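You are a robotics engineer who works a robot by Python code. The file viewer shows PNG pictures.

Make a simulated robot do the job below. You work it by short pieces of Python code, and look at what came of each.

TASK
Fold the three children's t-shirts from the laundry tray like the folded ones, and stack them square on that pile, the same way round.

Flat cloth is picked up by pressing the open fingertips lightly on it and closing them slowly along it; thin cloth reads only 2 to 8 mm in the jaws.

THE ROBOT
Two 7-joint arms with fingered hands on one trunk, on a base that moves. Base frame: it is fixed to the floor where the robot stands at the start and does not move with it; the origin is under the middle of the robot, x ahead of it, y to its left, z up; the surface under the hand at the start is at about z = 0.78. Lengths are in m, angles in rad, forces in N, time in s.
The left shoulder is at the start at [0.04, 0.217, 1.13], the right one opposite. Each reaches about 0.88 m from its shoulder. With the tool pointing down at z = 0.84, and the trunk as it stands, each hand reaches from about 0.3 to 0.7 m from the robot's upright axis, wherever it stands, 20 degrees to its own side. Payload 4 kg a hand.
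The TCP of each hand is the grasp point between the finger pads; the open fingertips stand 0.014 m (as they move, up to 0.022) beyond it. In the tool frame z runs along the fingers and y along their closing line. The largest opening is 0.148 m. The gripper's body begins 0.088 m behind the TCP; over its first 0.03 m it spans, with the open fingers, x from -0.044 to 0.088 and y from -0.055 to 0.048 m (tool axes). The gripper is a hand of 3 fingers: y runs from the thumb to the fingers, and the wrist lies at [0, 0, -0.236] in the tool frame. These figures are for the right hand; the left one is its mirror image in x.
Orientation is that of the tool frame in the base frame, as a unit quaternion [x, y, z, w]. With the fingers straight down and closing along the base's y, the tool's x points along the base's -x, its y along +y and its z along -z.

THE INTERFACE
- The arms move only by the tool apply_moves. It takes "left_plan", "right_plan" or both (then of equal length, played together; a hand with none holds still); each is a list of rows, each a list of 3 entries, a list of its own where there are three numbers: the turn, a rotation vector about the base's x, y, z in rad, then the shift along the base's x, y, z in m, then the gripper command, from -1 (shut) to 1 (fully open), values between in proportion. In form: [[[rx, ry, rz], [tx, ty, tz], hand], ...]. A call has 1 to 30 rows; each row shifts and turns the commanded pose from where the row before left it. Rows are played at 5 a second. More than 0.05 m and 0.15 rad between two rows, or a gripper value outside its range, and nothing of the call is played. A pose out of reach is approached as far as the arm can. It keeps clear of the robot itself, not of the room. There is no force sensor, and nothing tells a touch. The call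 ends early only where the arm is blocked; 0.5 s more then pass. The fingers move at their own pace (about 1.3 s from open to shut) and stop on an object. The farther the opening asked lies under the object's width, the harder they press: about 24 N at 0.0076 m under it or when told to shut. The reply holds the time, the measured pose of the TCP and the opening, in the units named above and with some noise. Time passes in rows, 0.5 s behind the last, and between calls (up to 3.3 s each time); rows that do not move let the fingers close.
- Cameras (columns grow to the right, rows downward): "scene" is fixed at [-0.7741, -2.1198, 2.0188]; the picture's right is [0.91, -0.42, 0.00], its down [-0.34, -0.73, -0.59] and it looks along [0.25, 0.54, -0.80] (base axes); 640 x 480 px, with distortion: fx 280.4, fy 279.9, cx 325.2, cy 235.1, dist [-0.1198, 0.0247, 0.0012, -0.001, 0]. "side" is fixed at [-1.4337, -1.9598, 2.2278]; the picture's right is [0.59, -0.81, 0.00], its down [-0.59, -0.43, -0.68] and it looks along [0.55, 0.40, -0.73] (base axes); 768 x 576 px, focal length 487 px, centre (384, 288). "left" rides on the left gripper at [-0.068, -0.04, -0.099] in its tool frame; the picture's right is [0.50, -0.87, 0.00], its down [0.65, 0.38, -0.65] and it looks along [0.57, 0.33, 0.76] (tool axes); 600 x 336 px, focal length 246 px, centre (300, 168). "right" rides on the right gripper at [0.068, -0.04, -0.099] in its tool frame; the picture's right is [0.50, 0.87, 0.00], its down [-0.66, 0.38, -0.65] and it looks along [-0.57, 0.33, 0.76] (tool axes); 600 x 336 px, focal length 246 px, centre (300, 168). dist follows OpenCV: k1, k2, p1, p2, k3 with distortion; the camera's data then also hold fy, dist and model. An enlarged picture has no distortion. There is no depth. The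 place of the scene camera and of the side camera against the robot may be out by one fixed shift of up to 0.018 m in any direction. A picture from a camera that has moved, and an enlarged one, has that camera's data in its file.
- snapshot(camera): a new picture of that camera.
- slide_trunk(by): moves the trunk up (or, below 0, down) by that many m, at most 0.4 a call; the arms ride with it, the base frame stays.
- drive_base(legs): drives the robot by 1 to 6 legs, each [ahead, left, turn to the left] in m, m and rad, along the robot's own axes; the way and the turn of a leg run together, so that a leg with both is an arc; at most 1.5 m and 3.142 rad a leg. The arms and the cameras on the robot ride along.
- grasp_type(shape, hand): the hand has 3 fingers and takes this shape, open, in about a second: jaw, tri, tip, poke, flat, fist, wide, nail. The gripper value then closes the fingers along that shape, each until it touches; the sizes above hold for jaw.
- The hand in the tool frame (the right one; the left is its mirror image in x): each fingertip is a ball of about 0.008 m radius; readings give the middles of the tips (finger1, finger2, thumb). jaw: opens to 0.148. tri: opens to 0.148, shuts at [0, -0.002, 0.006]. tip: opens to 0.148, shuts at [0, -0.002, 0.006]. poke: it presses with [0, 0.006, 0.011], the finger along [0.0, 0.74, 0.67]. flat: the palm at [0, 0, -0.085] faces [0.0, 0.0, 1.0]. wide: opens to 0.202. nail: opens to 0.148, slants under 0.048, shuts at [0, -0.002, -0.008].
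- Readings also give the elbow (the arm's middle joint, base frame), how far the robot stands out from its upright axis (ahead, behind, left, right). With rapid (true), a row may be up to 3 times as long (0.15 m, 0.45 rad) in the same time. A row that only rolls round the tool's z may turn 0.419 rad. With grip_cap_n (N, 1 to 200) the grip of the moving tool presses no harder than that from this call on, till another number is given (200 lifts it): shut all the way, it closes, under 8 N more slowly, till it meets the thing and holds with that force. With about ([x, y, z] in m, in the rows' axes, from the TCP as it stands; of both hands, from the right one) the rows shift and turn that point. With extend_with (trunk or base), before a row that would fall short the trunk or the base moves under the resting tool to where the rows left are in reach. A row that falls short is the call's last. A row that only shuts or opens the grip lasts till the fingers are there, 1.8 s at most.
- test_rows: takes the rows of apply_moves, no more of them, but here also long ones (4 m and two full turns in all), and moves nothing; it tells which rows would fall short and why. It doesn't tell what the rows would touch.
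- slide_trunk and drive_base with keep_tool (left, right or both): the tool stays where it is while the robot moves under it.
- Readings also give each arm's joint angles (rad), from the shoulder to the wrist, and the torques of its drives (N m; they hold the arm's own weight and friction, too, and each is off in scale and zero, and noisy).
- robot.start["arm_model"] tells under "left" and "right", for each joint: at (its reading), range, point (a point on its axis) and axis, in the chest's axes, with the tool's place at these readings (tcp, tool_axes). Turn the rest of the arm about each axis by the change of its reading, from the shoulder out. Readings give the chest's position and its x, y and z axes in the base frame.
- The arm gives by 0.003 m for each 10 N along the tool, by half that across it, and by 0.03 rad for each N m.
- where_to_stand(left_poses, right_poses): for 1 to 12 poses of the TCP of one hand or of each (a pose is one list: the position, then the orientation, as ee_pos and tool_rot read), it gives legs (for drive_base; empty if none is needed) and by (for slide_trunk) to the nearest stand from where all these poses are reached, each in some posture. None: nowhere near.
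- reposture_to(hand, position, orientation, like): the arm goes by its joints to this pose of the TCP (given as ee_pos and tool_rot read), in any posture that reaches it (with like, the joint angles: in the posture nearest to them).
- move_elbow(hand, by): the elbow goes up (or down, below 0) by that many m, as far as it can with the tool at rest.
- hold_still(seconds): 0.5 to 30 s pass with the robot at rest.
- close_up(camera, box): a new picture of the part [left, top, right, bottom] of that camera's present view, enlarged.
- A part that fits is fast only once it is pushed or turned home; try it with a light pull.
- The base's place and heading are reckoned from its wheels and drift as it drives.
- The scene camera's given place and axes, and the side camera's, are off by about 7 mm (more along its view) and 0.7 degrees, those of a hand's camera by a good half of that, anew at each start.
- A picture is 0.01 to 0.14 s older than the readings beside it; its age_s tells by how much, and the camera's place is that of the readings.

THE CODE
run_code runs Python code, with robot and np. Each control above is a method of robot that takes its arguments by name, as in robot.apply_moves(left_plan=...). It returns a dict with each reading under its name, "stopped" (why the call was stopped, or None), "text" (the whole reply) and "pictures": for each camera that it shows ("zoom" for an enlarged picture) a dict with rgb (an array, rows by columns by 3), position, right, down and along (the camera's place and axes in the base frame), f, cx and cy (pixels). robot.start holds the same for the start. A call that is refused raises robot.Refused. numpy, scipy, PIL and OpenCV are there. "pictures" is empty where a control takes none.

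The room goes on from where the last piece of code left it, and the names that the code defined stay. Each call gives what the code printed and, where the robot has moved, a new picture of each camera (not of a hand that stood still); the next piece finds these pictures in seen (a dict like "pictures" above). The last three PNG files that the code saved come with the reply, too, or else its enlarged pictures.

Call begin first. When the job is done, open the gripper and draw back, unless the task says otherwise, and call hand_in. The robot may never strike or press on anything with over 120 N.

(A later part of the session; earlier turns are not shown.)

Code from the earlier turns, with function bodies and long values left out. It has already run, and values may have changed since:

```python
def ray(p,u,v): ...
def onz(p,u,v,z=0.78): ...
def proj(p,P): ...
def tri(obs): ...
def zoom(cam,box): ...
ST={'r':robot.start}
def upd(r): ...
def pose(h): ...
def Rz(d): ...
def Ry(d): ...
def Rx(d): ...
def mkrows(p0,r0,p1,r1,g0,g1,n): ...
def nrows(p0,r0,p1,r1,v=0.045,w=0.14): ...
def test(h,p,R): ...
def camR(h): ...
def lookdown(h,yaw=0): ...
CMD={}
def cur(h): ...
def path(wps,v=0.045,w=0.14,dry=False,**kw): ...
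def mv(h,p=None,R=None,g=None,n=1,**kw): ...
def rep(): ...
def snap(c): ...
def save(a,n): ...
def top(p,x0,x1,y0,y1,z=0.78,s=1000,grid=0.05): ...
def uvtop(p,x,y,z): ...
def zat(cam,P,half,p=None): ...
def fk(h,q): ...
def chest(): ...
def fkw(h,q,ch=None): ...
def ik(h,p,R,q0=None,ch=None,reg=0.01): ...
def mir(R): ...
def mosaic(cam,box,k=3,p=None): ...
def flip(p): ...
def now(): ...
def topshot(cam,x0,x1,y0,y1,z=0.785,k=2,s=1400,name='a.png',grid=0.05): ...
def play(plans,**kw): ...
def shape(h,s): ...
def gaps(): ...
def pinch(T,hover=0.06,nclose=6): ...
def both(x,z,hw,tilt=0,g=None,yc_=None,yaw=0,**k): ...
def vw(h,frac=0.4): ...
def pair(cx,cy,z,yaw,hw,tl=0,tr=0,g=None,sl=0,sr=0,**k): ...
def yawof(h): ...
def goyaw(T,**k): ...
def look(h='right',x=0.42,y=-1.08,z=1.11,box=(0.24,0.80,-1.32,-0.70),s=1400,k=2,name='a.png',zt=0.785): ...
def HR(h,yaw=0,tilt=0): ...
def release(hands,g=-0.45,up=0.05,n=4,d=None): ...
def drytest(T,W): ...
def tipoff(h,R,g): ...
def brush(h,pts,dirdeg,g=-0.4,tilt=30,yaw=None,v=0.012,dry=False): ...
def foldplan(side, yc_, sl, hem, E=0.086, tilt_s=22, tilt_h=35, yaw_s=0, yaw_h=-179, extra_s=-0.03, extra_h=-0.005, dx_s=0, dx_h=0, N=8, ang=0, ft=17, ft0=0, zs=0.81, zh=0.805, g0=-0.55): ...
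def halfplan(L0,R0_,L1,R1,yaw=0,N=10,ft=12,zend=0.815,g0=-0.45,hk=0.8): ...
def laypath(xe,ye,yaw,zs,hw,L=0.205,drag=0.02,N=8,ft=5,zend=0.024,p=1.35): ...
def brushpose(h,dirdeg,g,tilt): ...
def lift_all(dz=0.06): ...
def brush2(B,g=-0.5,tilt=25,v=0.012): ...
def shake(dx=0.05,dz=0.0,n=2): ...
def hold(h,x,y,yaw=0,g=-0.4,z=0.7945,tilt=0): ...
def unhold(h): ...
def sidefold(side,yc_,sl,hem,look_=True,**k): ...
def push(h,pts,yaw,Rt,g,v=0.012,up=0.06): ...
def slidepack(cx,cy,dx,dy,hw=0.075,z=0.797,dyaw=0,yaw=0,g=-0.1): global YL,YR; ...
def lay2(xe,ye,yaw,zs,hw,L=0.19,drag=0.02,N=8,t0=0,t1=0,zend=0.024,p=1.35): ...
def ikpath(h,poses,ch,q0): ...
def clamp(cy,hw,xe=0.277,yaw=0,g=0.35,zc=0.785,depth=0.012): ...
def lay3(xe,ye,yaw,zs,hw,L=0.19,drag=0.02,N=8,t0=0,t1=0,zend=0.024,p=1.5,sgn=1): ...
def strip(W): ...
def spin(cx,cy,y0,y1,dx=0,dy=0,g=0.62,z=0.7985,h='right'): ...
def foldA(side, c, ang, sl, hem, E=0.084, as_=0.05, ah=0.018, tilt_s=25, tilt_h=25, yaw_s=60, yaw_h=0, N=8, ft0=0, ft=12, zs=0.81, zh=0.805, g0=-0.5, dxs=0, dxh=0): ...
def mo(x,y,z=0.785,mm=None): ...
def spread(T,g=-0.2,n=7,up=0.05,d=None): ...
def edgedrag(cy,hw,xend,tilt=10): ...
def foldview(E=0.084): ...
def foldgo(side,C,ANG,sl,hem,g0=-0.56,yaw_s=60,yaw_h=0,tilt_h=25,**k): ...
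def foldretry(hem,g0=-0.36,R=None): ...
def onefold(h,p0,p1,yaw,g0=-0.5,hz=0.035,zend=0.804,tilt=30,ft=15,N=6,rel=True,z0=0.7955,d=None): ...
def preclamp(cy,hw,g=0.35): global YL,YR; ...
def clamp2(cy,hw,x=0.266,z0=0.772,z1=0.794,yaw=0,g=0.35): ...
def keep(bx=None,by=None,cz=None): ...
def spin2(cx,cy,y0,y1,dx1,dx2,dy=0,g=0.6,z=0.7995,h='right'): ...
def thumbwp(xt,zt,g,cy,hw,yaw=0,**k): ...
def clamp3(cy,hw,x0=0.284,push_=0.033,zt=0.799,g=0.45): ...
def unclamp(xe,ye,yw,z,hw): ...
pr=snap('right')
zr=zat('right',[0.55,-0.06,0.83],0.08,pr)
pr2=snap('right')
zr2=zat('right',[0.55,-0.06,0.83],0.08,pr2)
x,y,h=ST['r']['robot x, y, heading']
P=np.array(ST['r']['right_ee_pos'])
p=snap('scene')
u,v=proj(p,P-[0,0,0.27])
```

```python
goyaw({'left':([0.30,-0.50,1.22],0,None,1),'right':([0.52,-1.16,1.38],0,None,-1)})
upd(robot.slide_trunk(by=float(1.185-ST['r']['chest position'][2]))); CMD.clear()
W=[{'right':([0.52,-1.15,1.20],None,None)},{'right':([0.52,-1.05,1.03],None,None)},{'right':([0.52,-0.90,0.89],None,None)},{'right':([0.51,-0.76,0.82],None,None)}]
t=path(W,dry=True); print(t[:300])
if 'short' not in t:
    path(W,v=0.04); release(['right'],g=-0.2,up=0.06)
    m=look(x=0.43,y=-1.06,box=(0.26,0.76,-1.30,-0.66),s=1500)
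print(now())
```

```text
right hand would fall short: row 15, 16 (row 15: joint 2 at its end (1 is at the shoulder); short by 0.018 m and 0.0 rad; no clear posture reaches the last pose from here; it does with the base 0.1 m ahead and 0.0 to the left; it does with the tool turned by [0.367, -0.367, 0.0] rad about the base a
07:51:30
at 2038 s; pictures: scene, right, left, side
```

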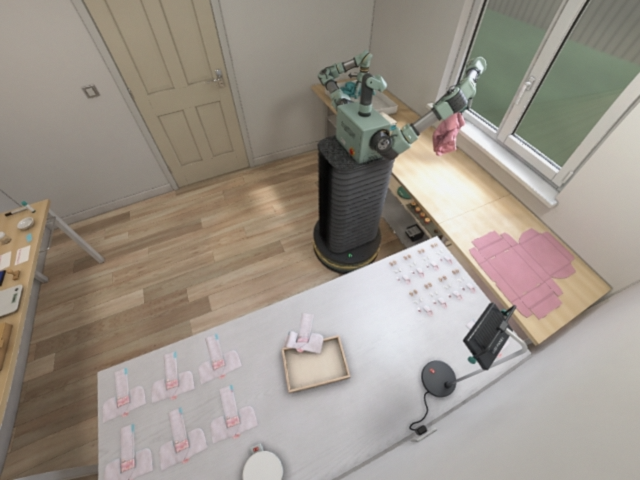

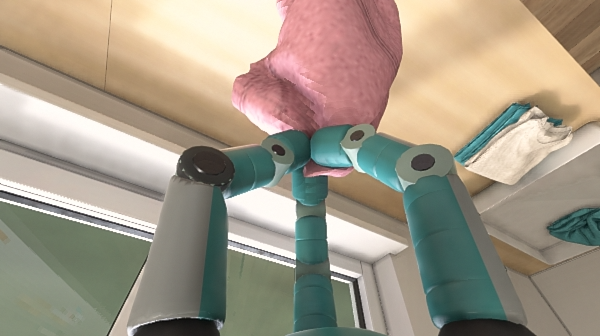

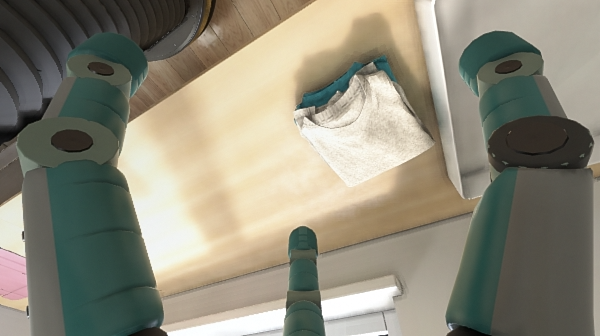

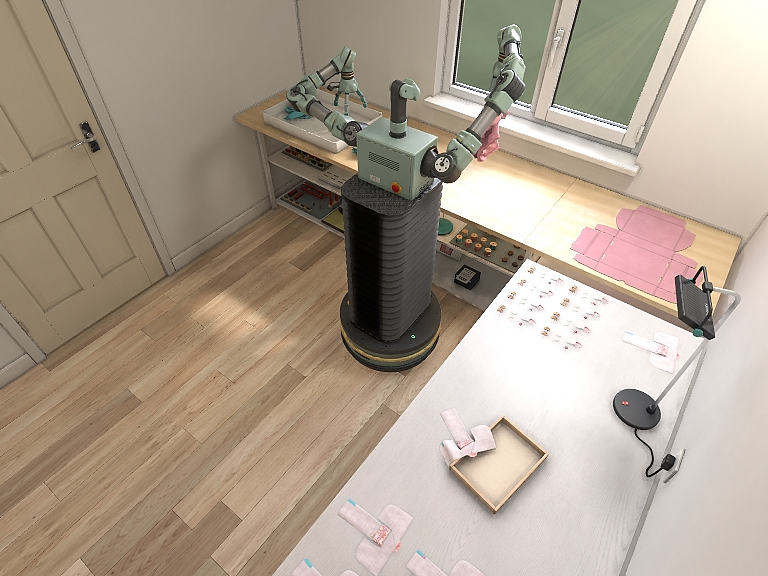

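```python
W=[{'right':([0.52,-1.16,1.20],None,None)},{'right':([0.52,-1.07,1.03],None,None)},{'right':([0.52,-0.92,0.89],Rx(10)*HR('right',0),None)},{'right':([0.52,-0.76,0.82],Rx(25)*HR('right',0,10),None)}]
t=path(W,dry=True); print(t[:300])
if 'short' not in t:
    path(W,v=0.04); release(['right'],g=-0.2,up=0.06)
    m=look(x=0.43,y=-1.06,box=(0.26,0.76,-1.30,-0.66),s=1500)
print(now())
```

```text
every row is in reach
right fingertips at the last pose, as now bent (base frame): [[0.513, -0.757, 0.816], [0.53, -0.756, 0.82], [0.521, -0.768, 0.812]]
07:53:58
at 2052 s; pictures: scene, right, left, side, a.png
```

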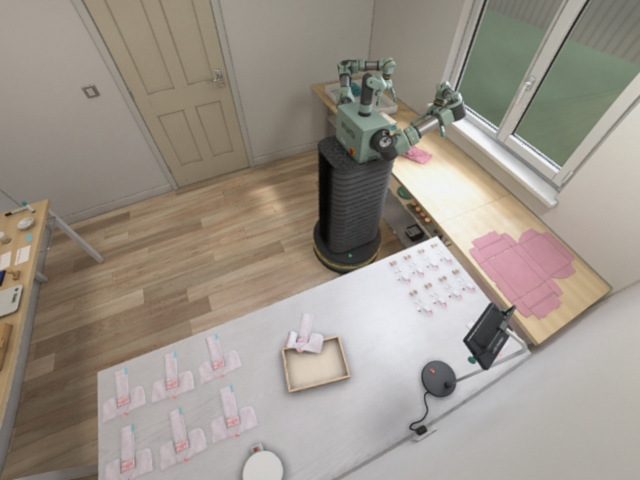

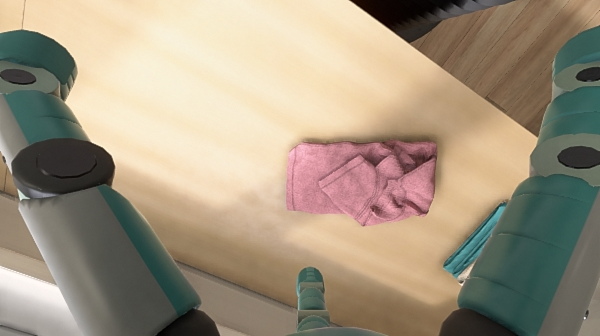

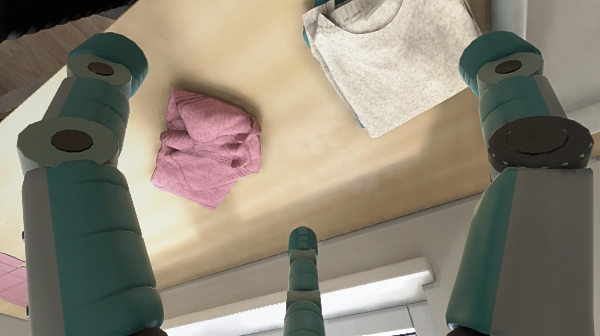

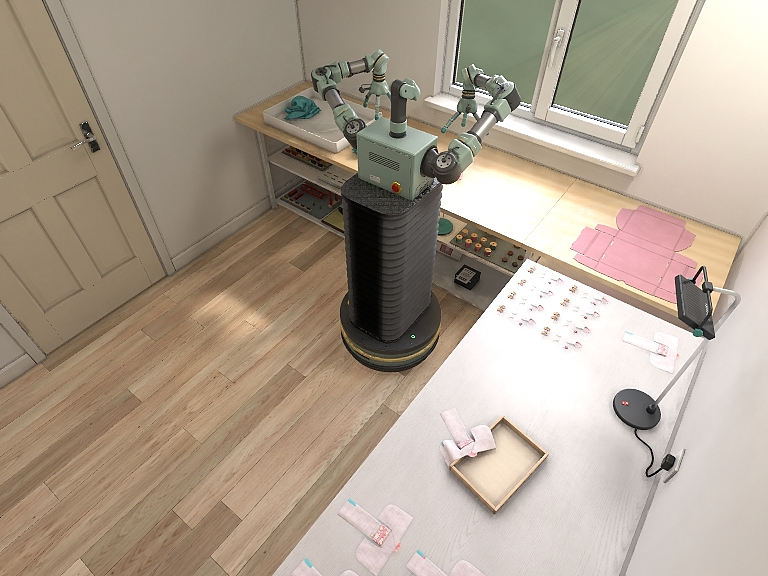

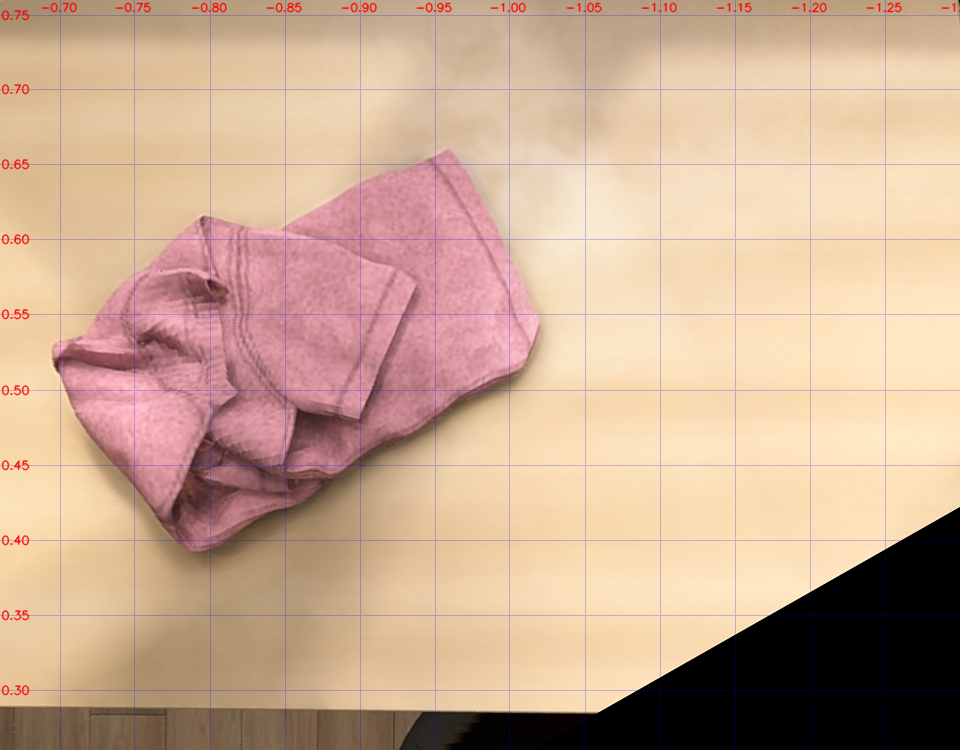

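```python
shape('right','jaw')
goyaw({'right':([0.47,-1.07,0.86],20,None,1)})
pr=snap('right'); save(zat('right',[0.53,-0.99,0.79],0.06,pr),'b.png'); save(top(pr,0.44,0.68,-1.06,-0.86,0.79,3000,0.02),'a.png')
p=snap('scene'); u,v=proj(p,[0.52,-0.93,0.79]); save(zoom('scene',[int(u-28),int(v-21),int(u+28),int(v+21)]),'c.png')
```

```text
at 2055 s; pictures: scene, right, side, b.png, a.png, c.png
```

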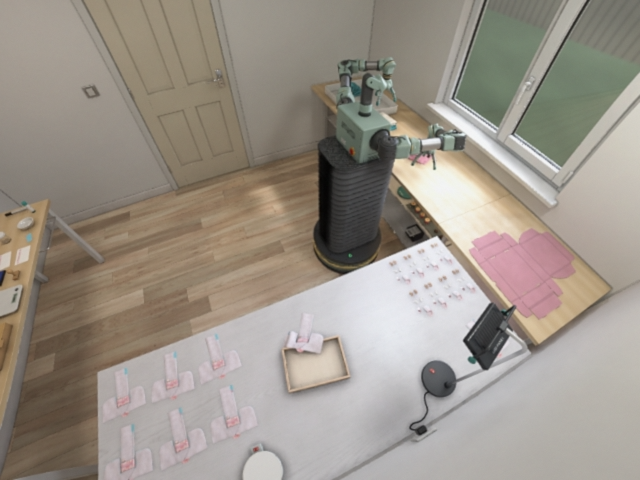

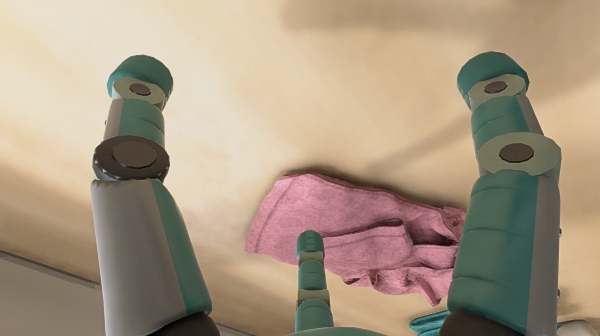

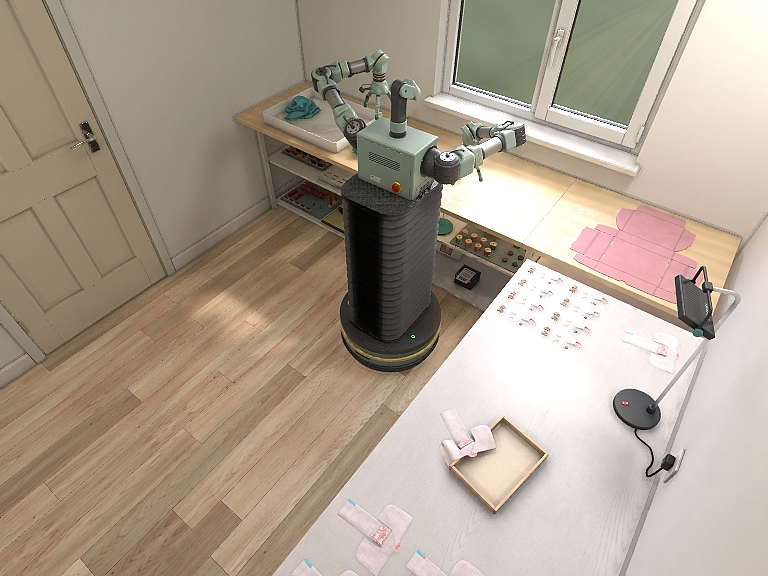

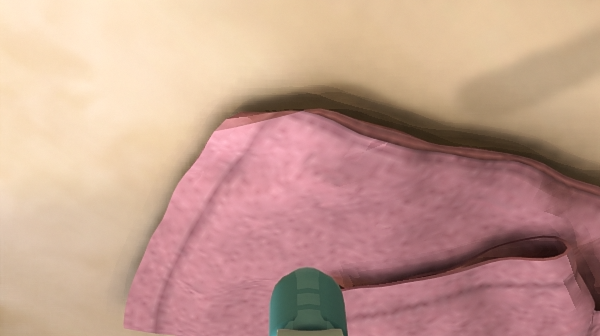

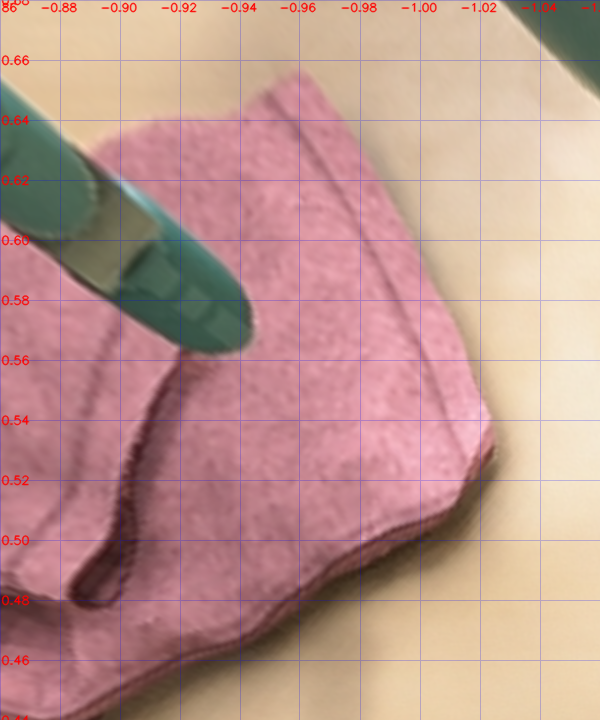

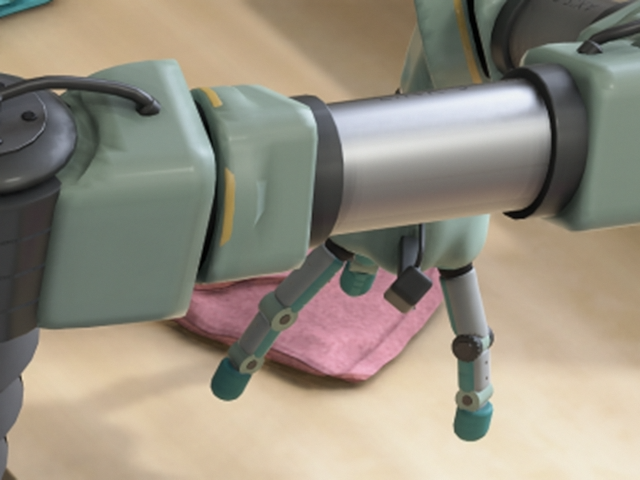

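```python
goyaw({'right':([0.53,-1.0,0.88],20,None,-0.5)})
pinch({'right':([0.528,-1.0,0.799],HR('right',20),-0.5)},nclose=7)
path([{'right':([0.55,-1.02,0.90],None,None),'v':0.03},{'right':([0.56,-1.06,0.96],None,None),'v':0.03}]); print(gaps())
p=snap('scene'); u,v=proj(p,[0.54,-0.98,0.85]); save(zoom('scene',[int(u-32),int(v-24),int(u+32),int(v+24)]),'c.png')
p=snap('side'); u,v=proj(p,[0.54,-0.98,0.85]); save(zoom('side',[int(u-40),int(v-30),int(u+40),int(v+30)]),'b.png'); print(now())
```

```text
pinch {'right': ([0.5293, -0.9989, 0.7965], 0.0191)}
(0.1465, 0.0181)
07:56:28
at 2064 s; pictures: scene, right, side, c.png, b.png
```

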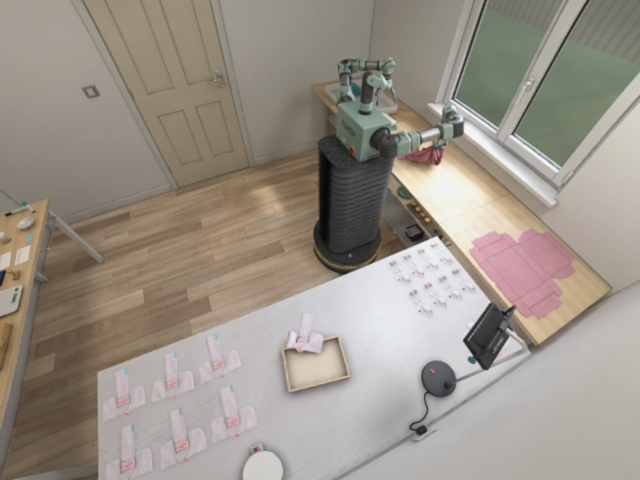

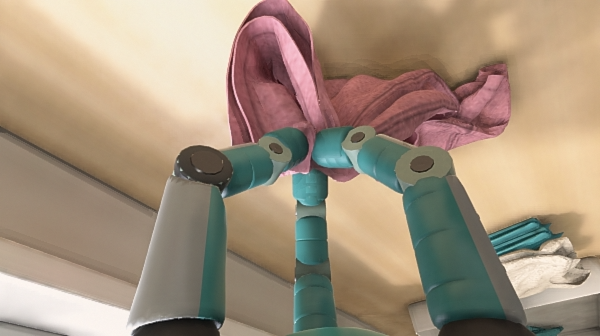

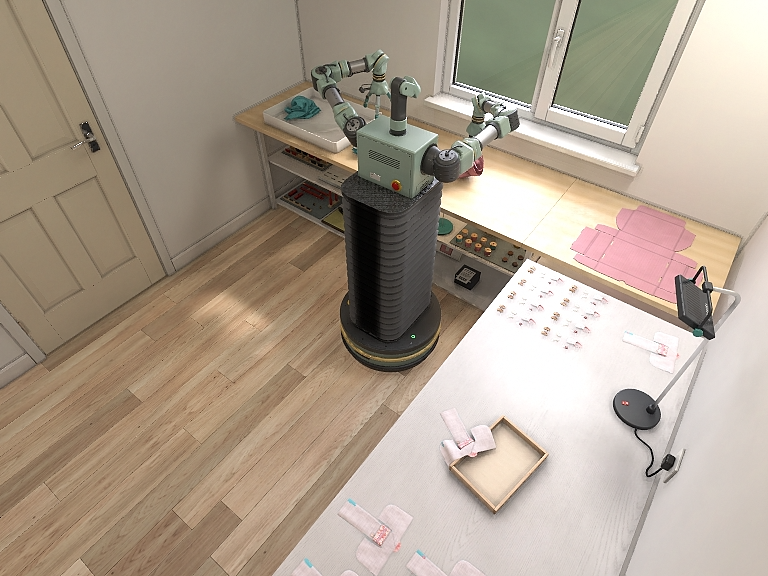

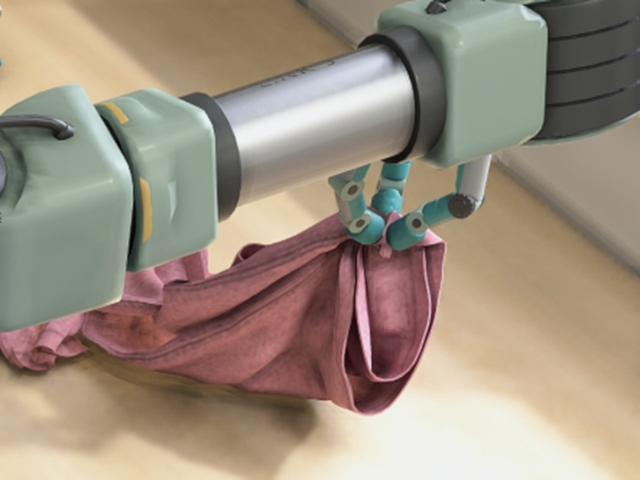

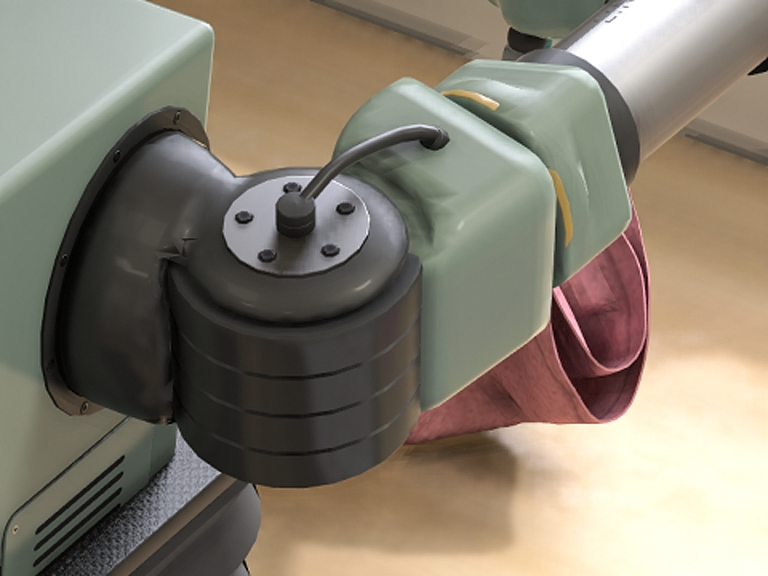

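```python
path([{'right':([0.46,-1.13,0.95],None,None)},{'right':([0.47,-1.16,0.90],None,None)},{'right':([0.53,-1.17,0.84],None,None)},{'right':([0.585,-1.17,0.806],None,None)}],v=0.035)
release(['right'],g=-0.3,up=0.06)
m=look(x=0.43,y=-1.10,box=(0.26,0.76,-1.30,-0.66),s=1500); print(now())
```

```text
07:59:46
at 2074 s; pictures: scene, right, side, a.png
```

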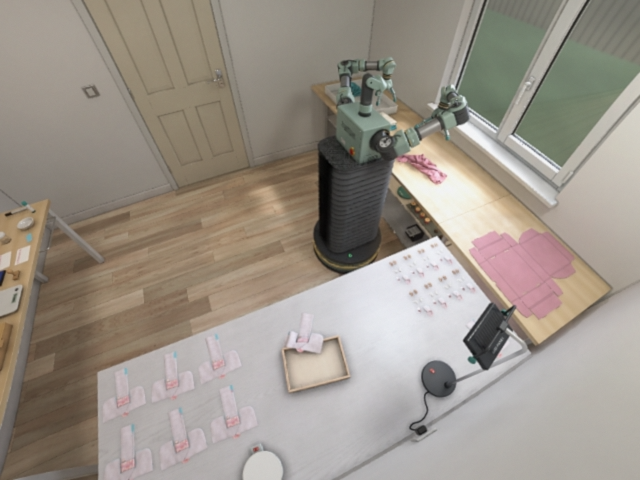

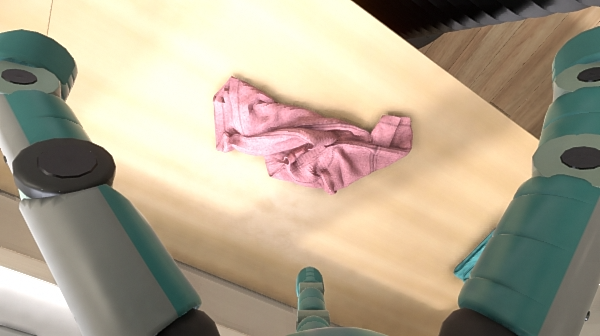

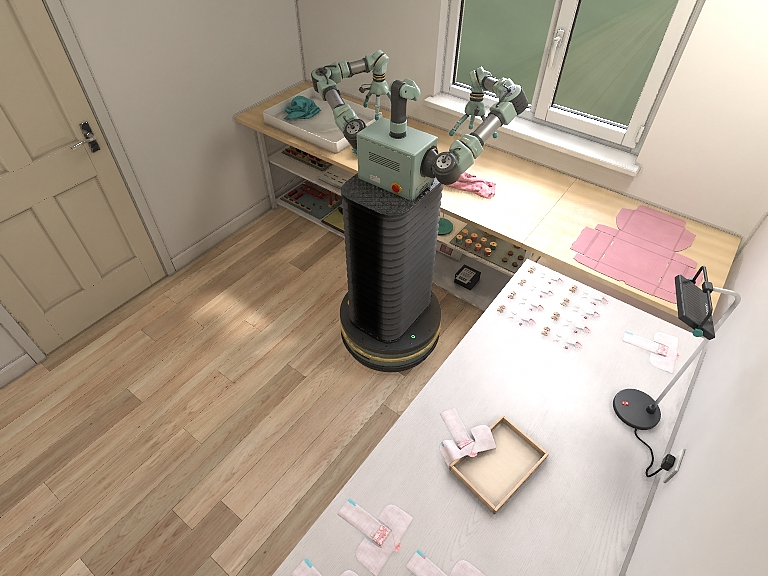

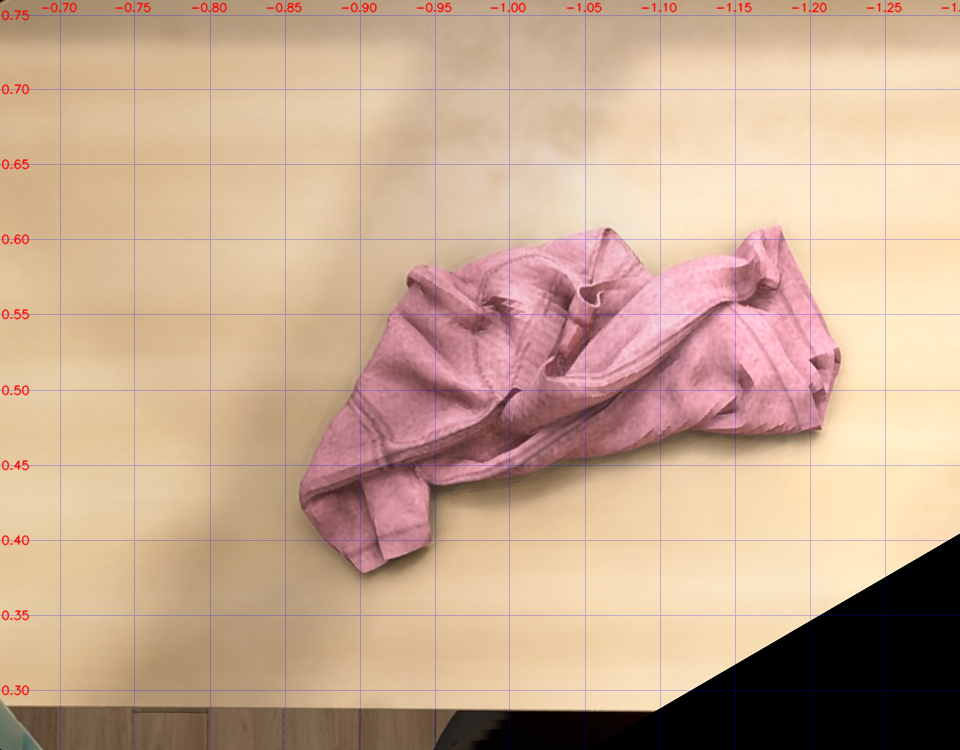

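```python
shape('right','jaw')
goyaw({'right':([0.50,-1.22,0.88],20,None,1)})
pr=snap('right'); save(zat('right',[0.54,-1.17,0.79],0.06,pr),'b.png'); save(top(pr,0.44,0.64,-1.25,-1.05,0.795,3500,0.02),'a.png')
p=snap('side'); u,v=proj(p,[0.54,-1.15,0.79]); save(zoom('side',[int(u-20),int(v-15),int(u+20),int(v+15)]),'c.png')
```

```text
at 2077 s; pictures: scene, right, side, b.png, a.png, c.png
```

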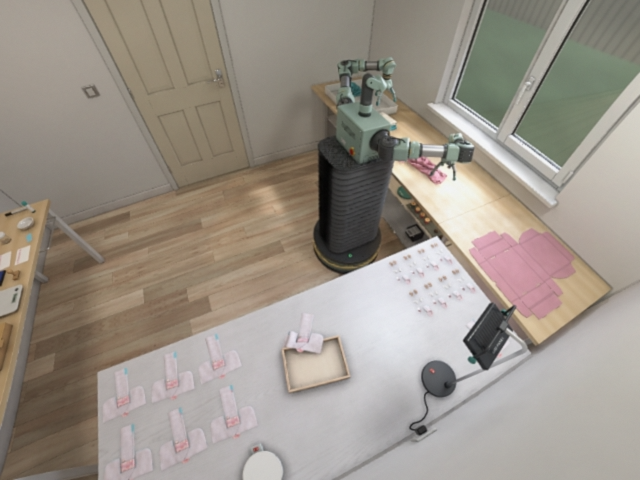

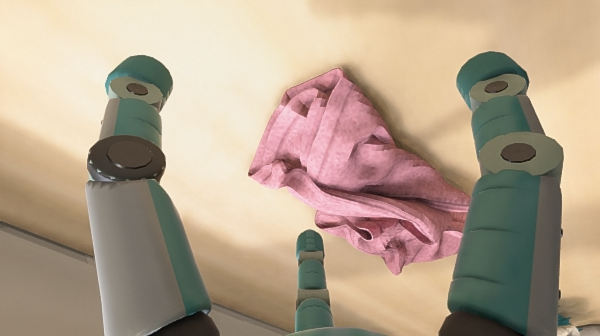

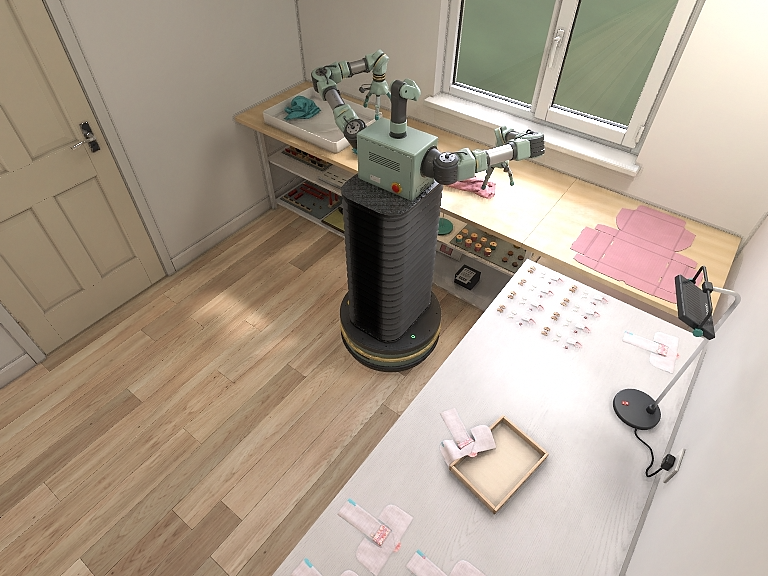

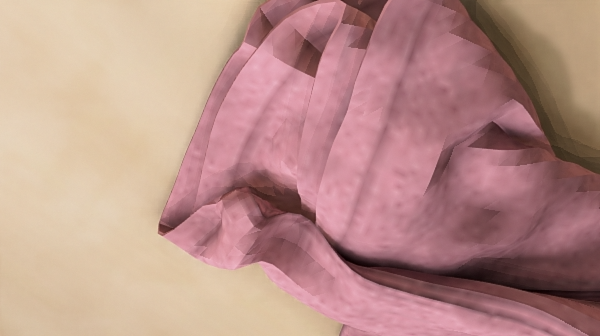

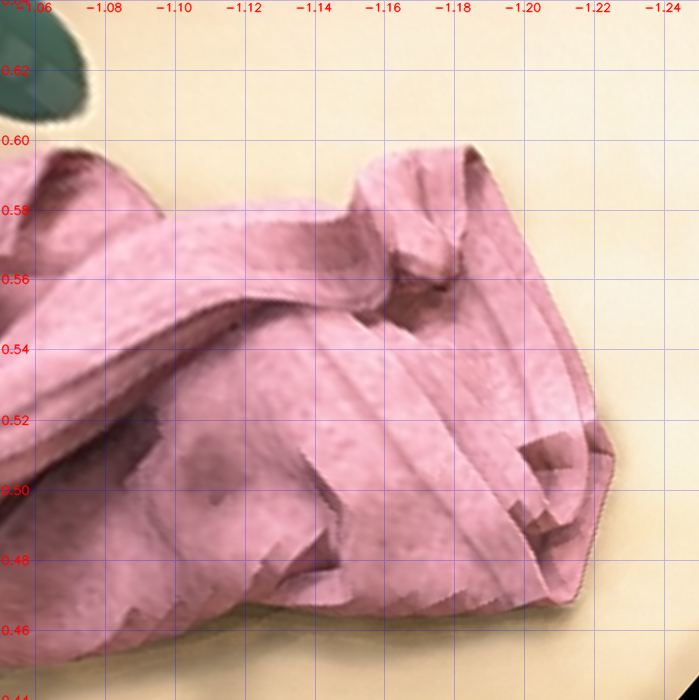

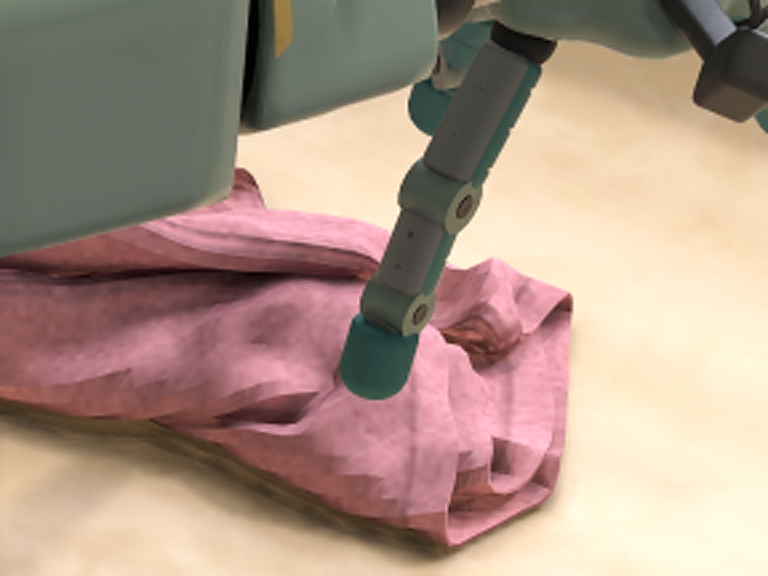

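```python
goyaw({'right':([0.57,-1.18,0.88],0,None,-0.58)})
pinch({'right':([0.574,-1.176,0.7965],HR('right',0),-0.58)},nclose=7)
path([{'right':([0.58,-1.19,0.88],None,None),'v':0.03}]); print(gaps())
if gaps()[1]>0.004:
    path([{'right':([0.56,-1.19,1.07],None,None),'v':0.04}]); print(gaps())
p=snap('scene'); u,v=proj(p,[0.52,-1.10,0.88]); save(zoom('scene',[int(u-40),int(v-30),int(u+40),int(v+30)]),'c.png')
p=snap('side'); u,v=proj(p,[0.52,-1.10,0.88]); save(zoom('side',[int(u-48),int(v-36),int(u+48),int(v+36)]),'b.png'); print(now())
```

```text
pinch {'right': ([0.5756, -1.1761, 0.7951], 0.016)}
(0.1465, 0.0154)
(0.1465, 0.0153)
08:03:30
at 2089 s; pictures: scene, right, side, c.png, b.png
```

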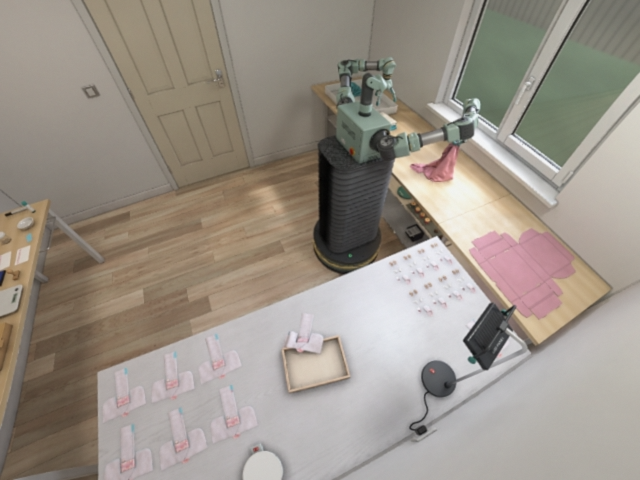

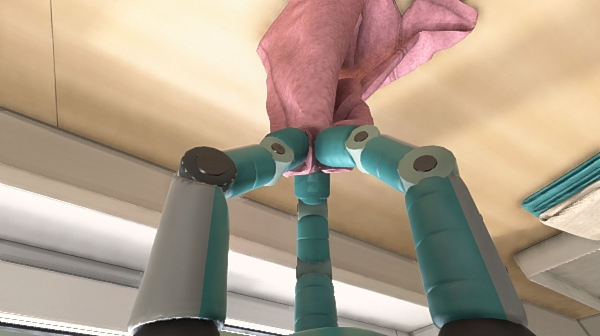

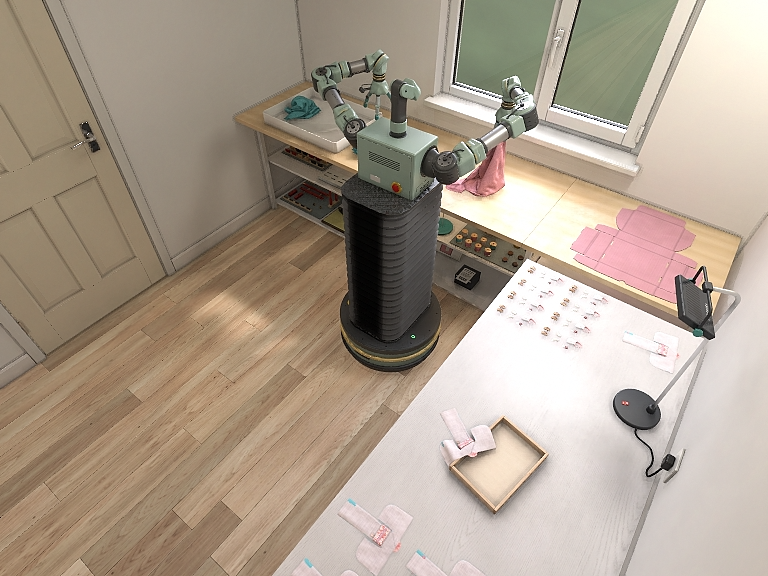

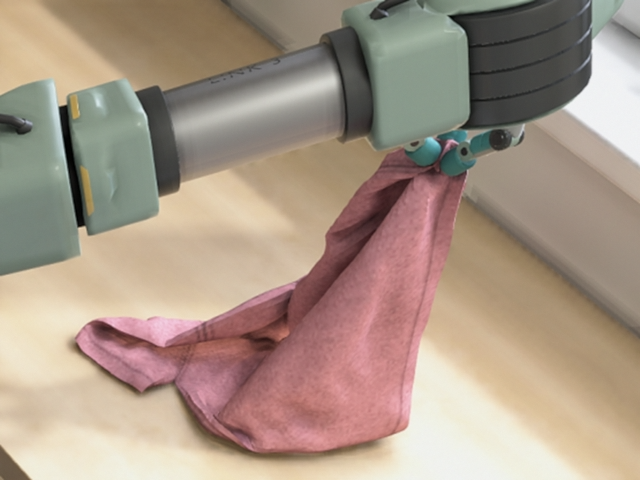

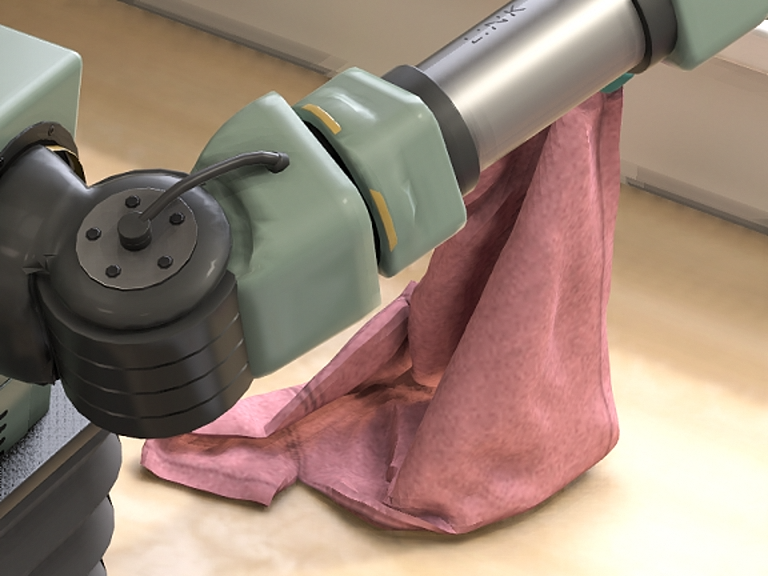

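```python
path([{'right':([0.57,-1.15,1.14],HR('right',15),None)},{'right':([0.56,-1.11,1.14],HR('right',35),None)},{'right':(None,None,None),'n':2},{'right':([0.545,-1.125,1.07],None,None)},{'right':([0.47,-1.20,0.94],None,None)},{'right':([0.385,-1.30,0.83],None,None)}],v=0.035); print(gaps())
goyaw({'left':([0.46,-0.92,1.02],0,None,1)})
m=topshot('left',0.28,0.74,-1.32,-0.82,z=0.785,k=2,s=1800)
p=snap('scene'); u,v=proj(p,[0.50,-1.12,0.8]); save(zoom('scene',[int(u-36),int(v-27),int(u+36),int(v+27)]),'c.png'); print(now())
```

```text
(0.1465, 0.0142)
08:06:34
at 2097 s; pictures: scene, right, left, side, a.png, c.png
```

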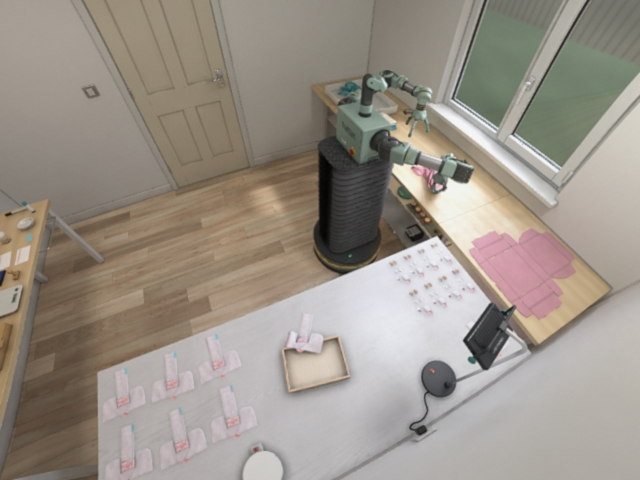

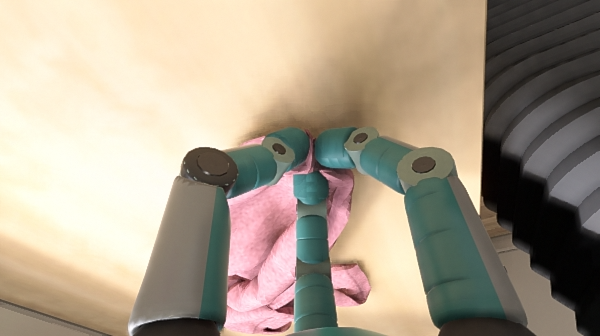

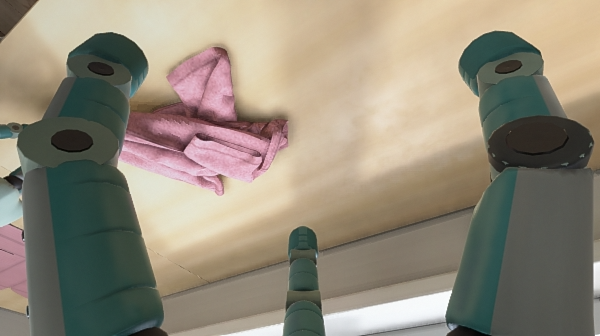

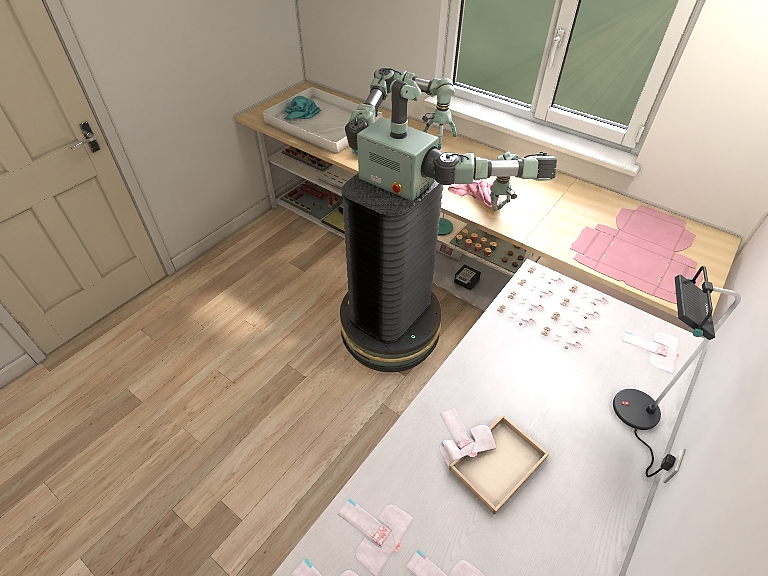

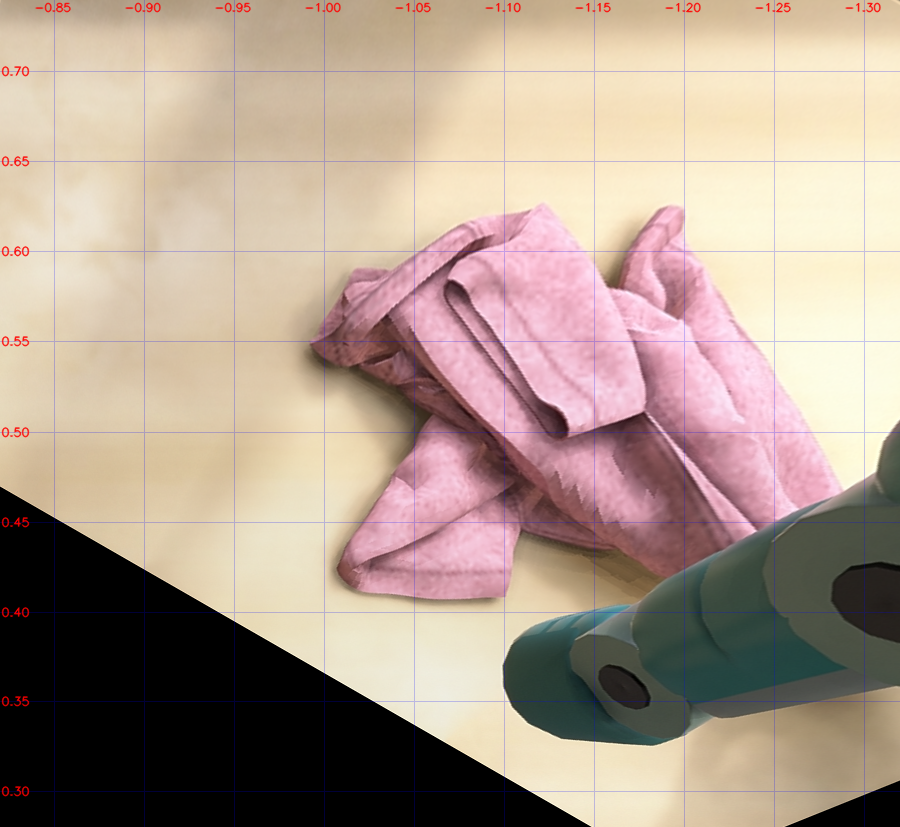

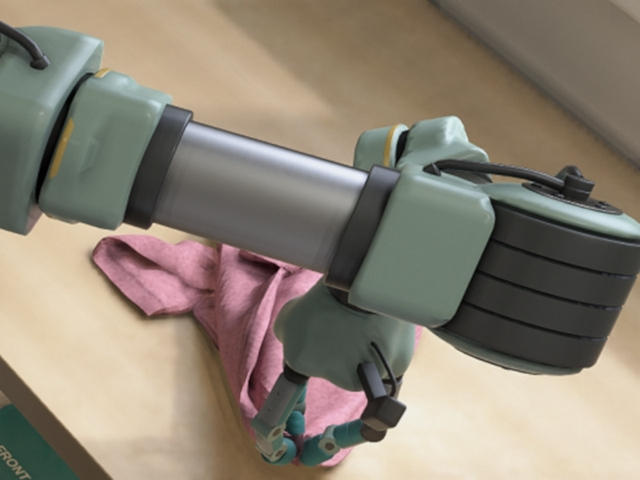

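```python
x,y,h=ST['r']['robot x, y, heading']
upd(robot.drive_base(legs=[[0.006-x,-1.14-y,0]],keep_tool='right')); CMD.clear(); print(ST['r']['robot x, y, heading'],gaps())
goyaw({'left':([0.56,-1.11,0.90],0,None,0.8)})
pl=snap('left'); save(zat('left',[0.59,-1.18,0.795],0.05,pl),'b.png'); save(top(pl,0.50,0.68,-1.28,-1.08,0.795,3500,0.02),'a.png'); print(pl['position'],m['position'],now())
```

```text
[0.0044, -1.1422, -0.003] (0.1465, 0.0142)
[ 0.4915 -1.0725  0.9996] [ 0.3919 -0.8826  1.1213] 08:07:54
at 2104 s; pictures: scene, left, side, b.png, a.png
```

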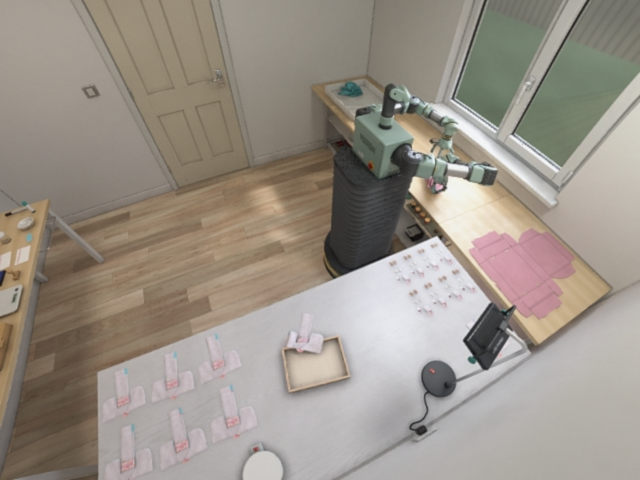

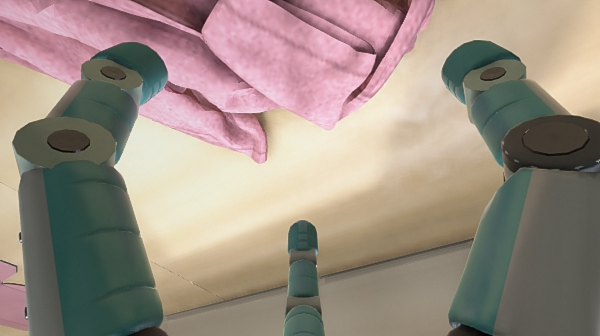

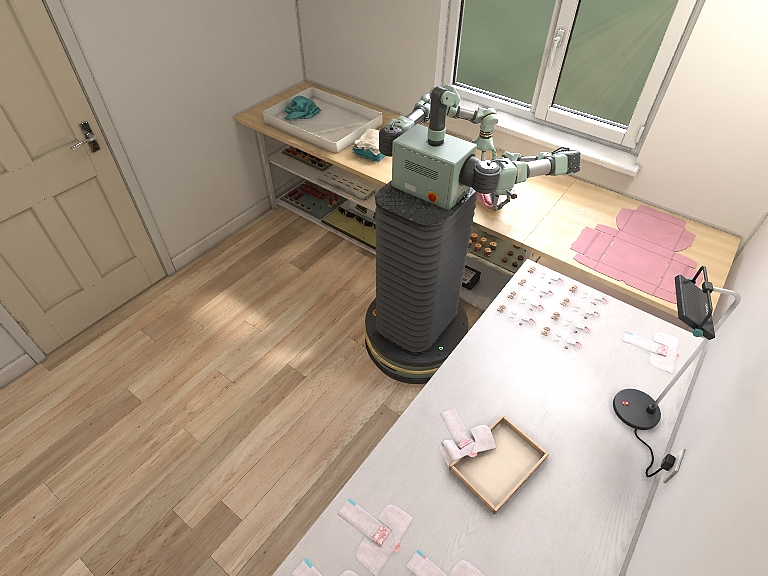

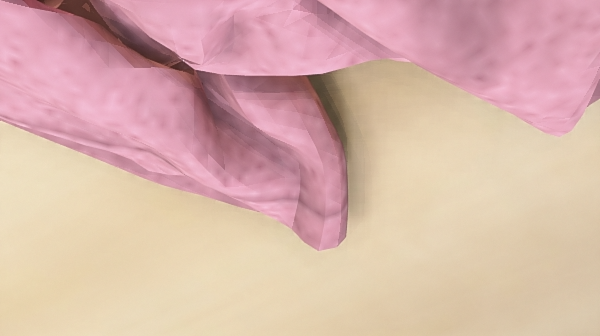

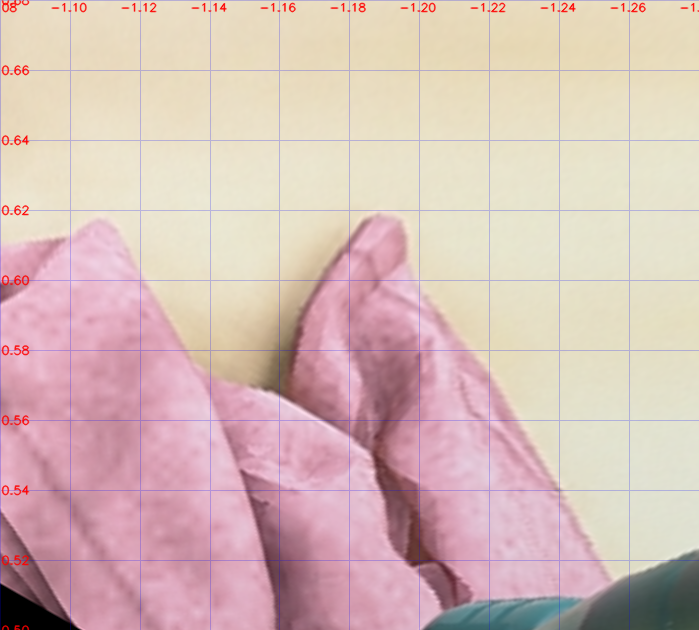

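```python
pinch({'left':([0.602,-1.186,0.7955],HR('left',-30),-0.55)},nclose=7)
YL,YR=20,55
path([{'left':([0.595,-1.17,0.87],None,None),'right':([0.39,-1.29,0.87],None,None),'v':0.03}]); print(gaps())
if min(gaps())>0.004:
    YL,YR=10,40
    path([pair(0.48,-1.19,1.05,-35,0.125,v=0.045)]); YL,YR=0,30
    path([pair(0.45,-1.14,1.29,0,0.135,v=0.045)]); print(gaps())
    shake(0.06,0,2); print(gaps())
    x,y,h=ST['r']['robot x, y, heading']; upd(robot.drive_base(legs=[[-0.02-x,-0.98-y,0]])); CMD.clear()
    save(zoom('side',[400,60,540,180]),'a.png'); save(zoom('scene',[380,90,500,190]),'c.png')
print(now())
```

```text
pinch {'left': ([0.6021, -1.1854, 0.7958], 0.0182)}
(0.0181, 0.0142)
(0.0179, 0.0141)
(0.0179, 0.0141)
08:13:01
at 2124 s; pictures: scene, right, left, side, a.png, c.png
```

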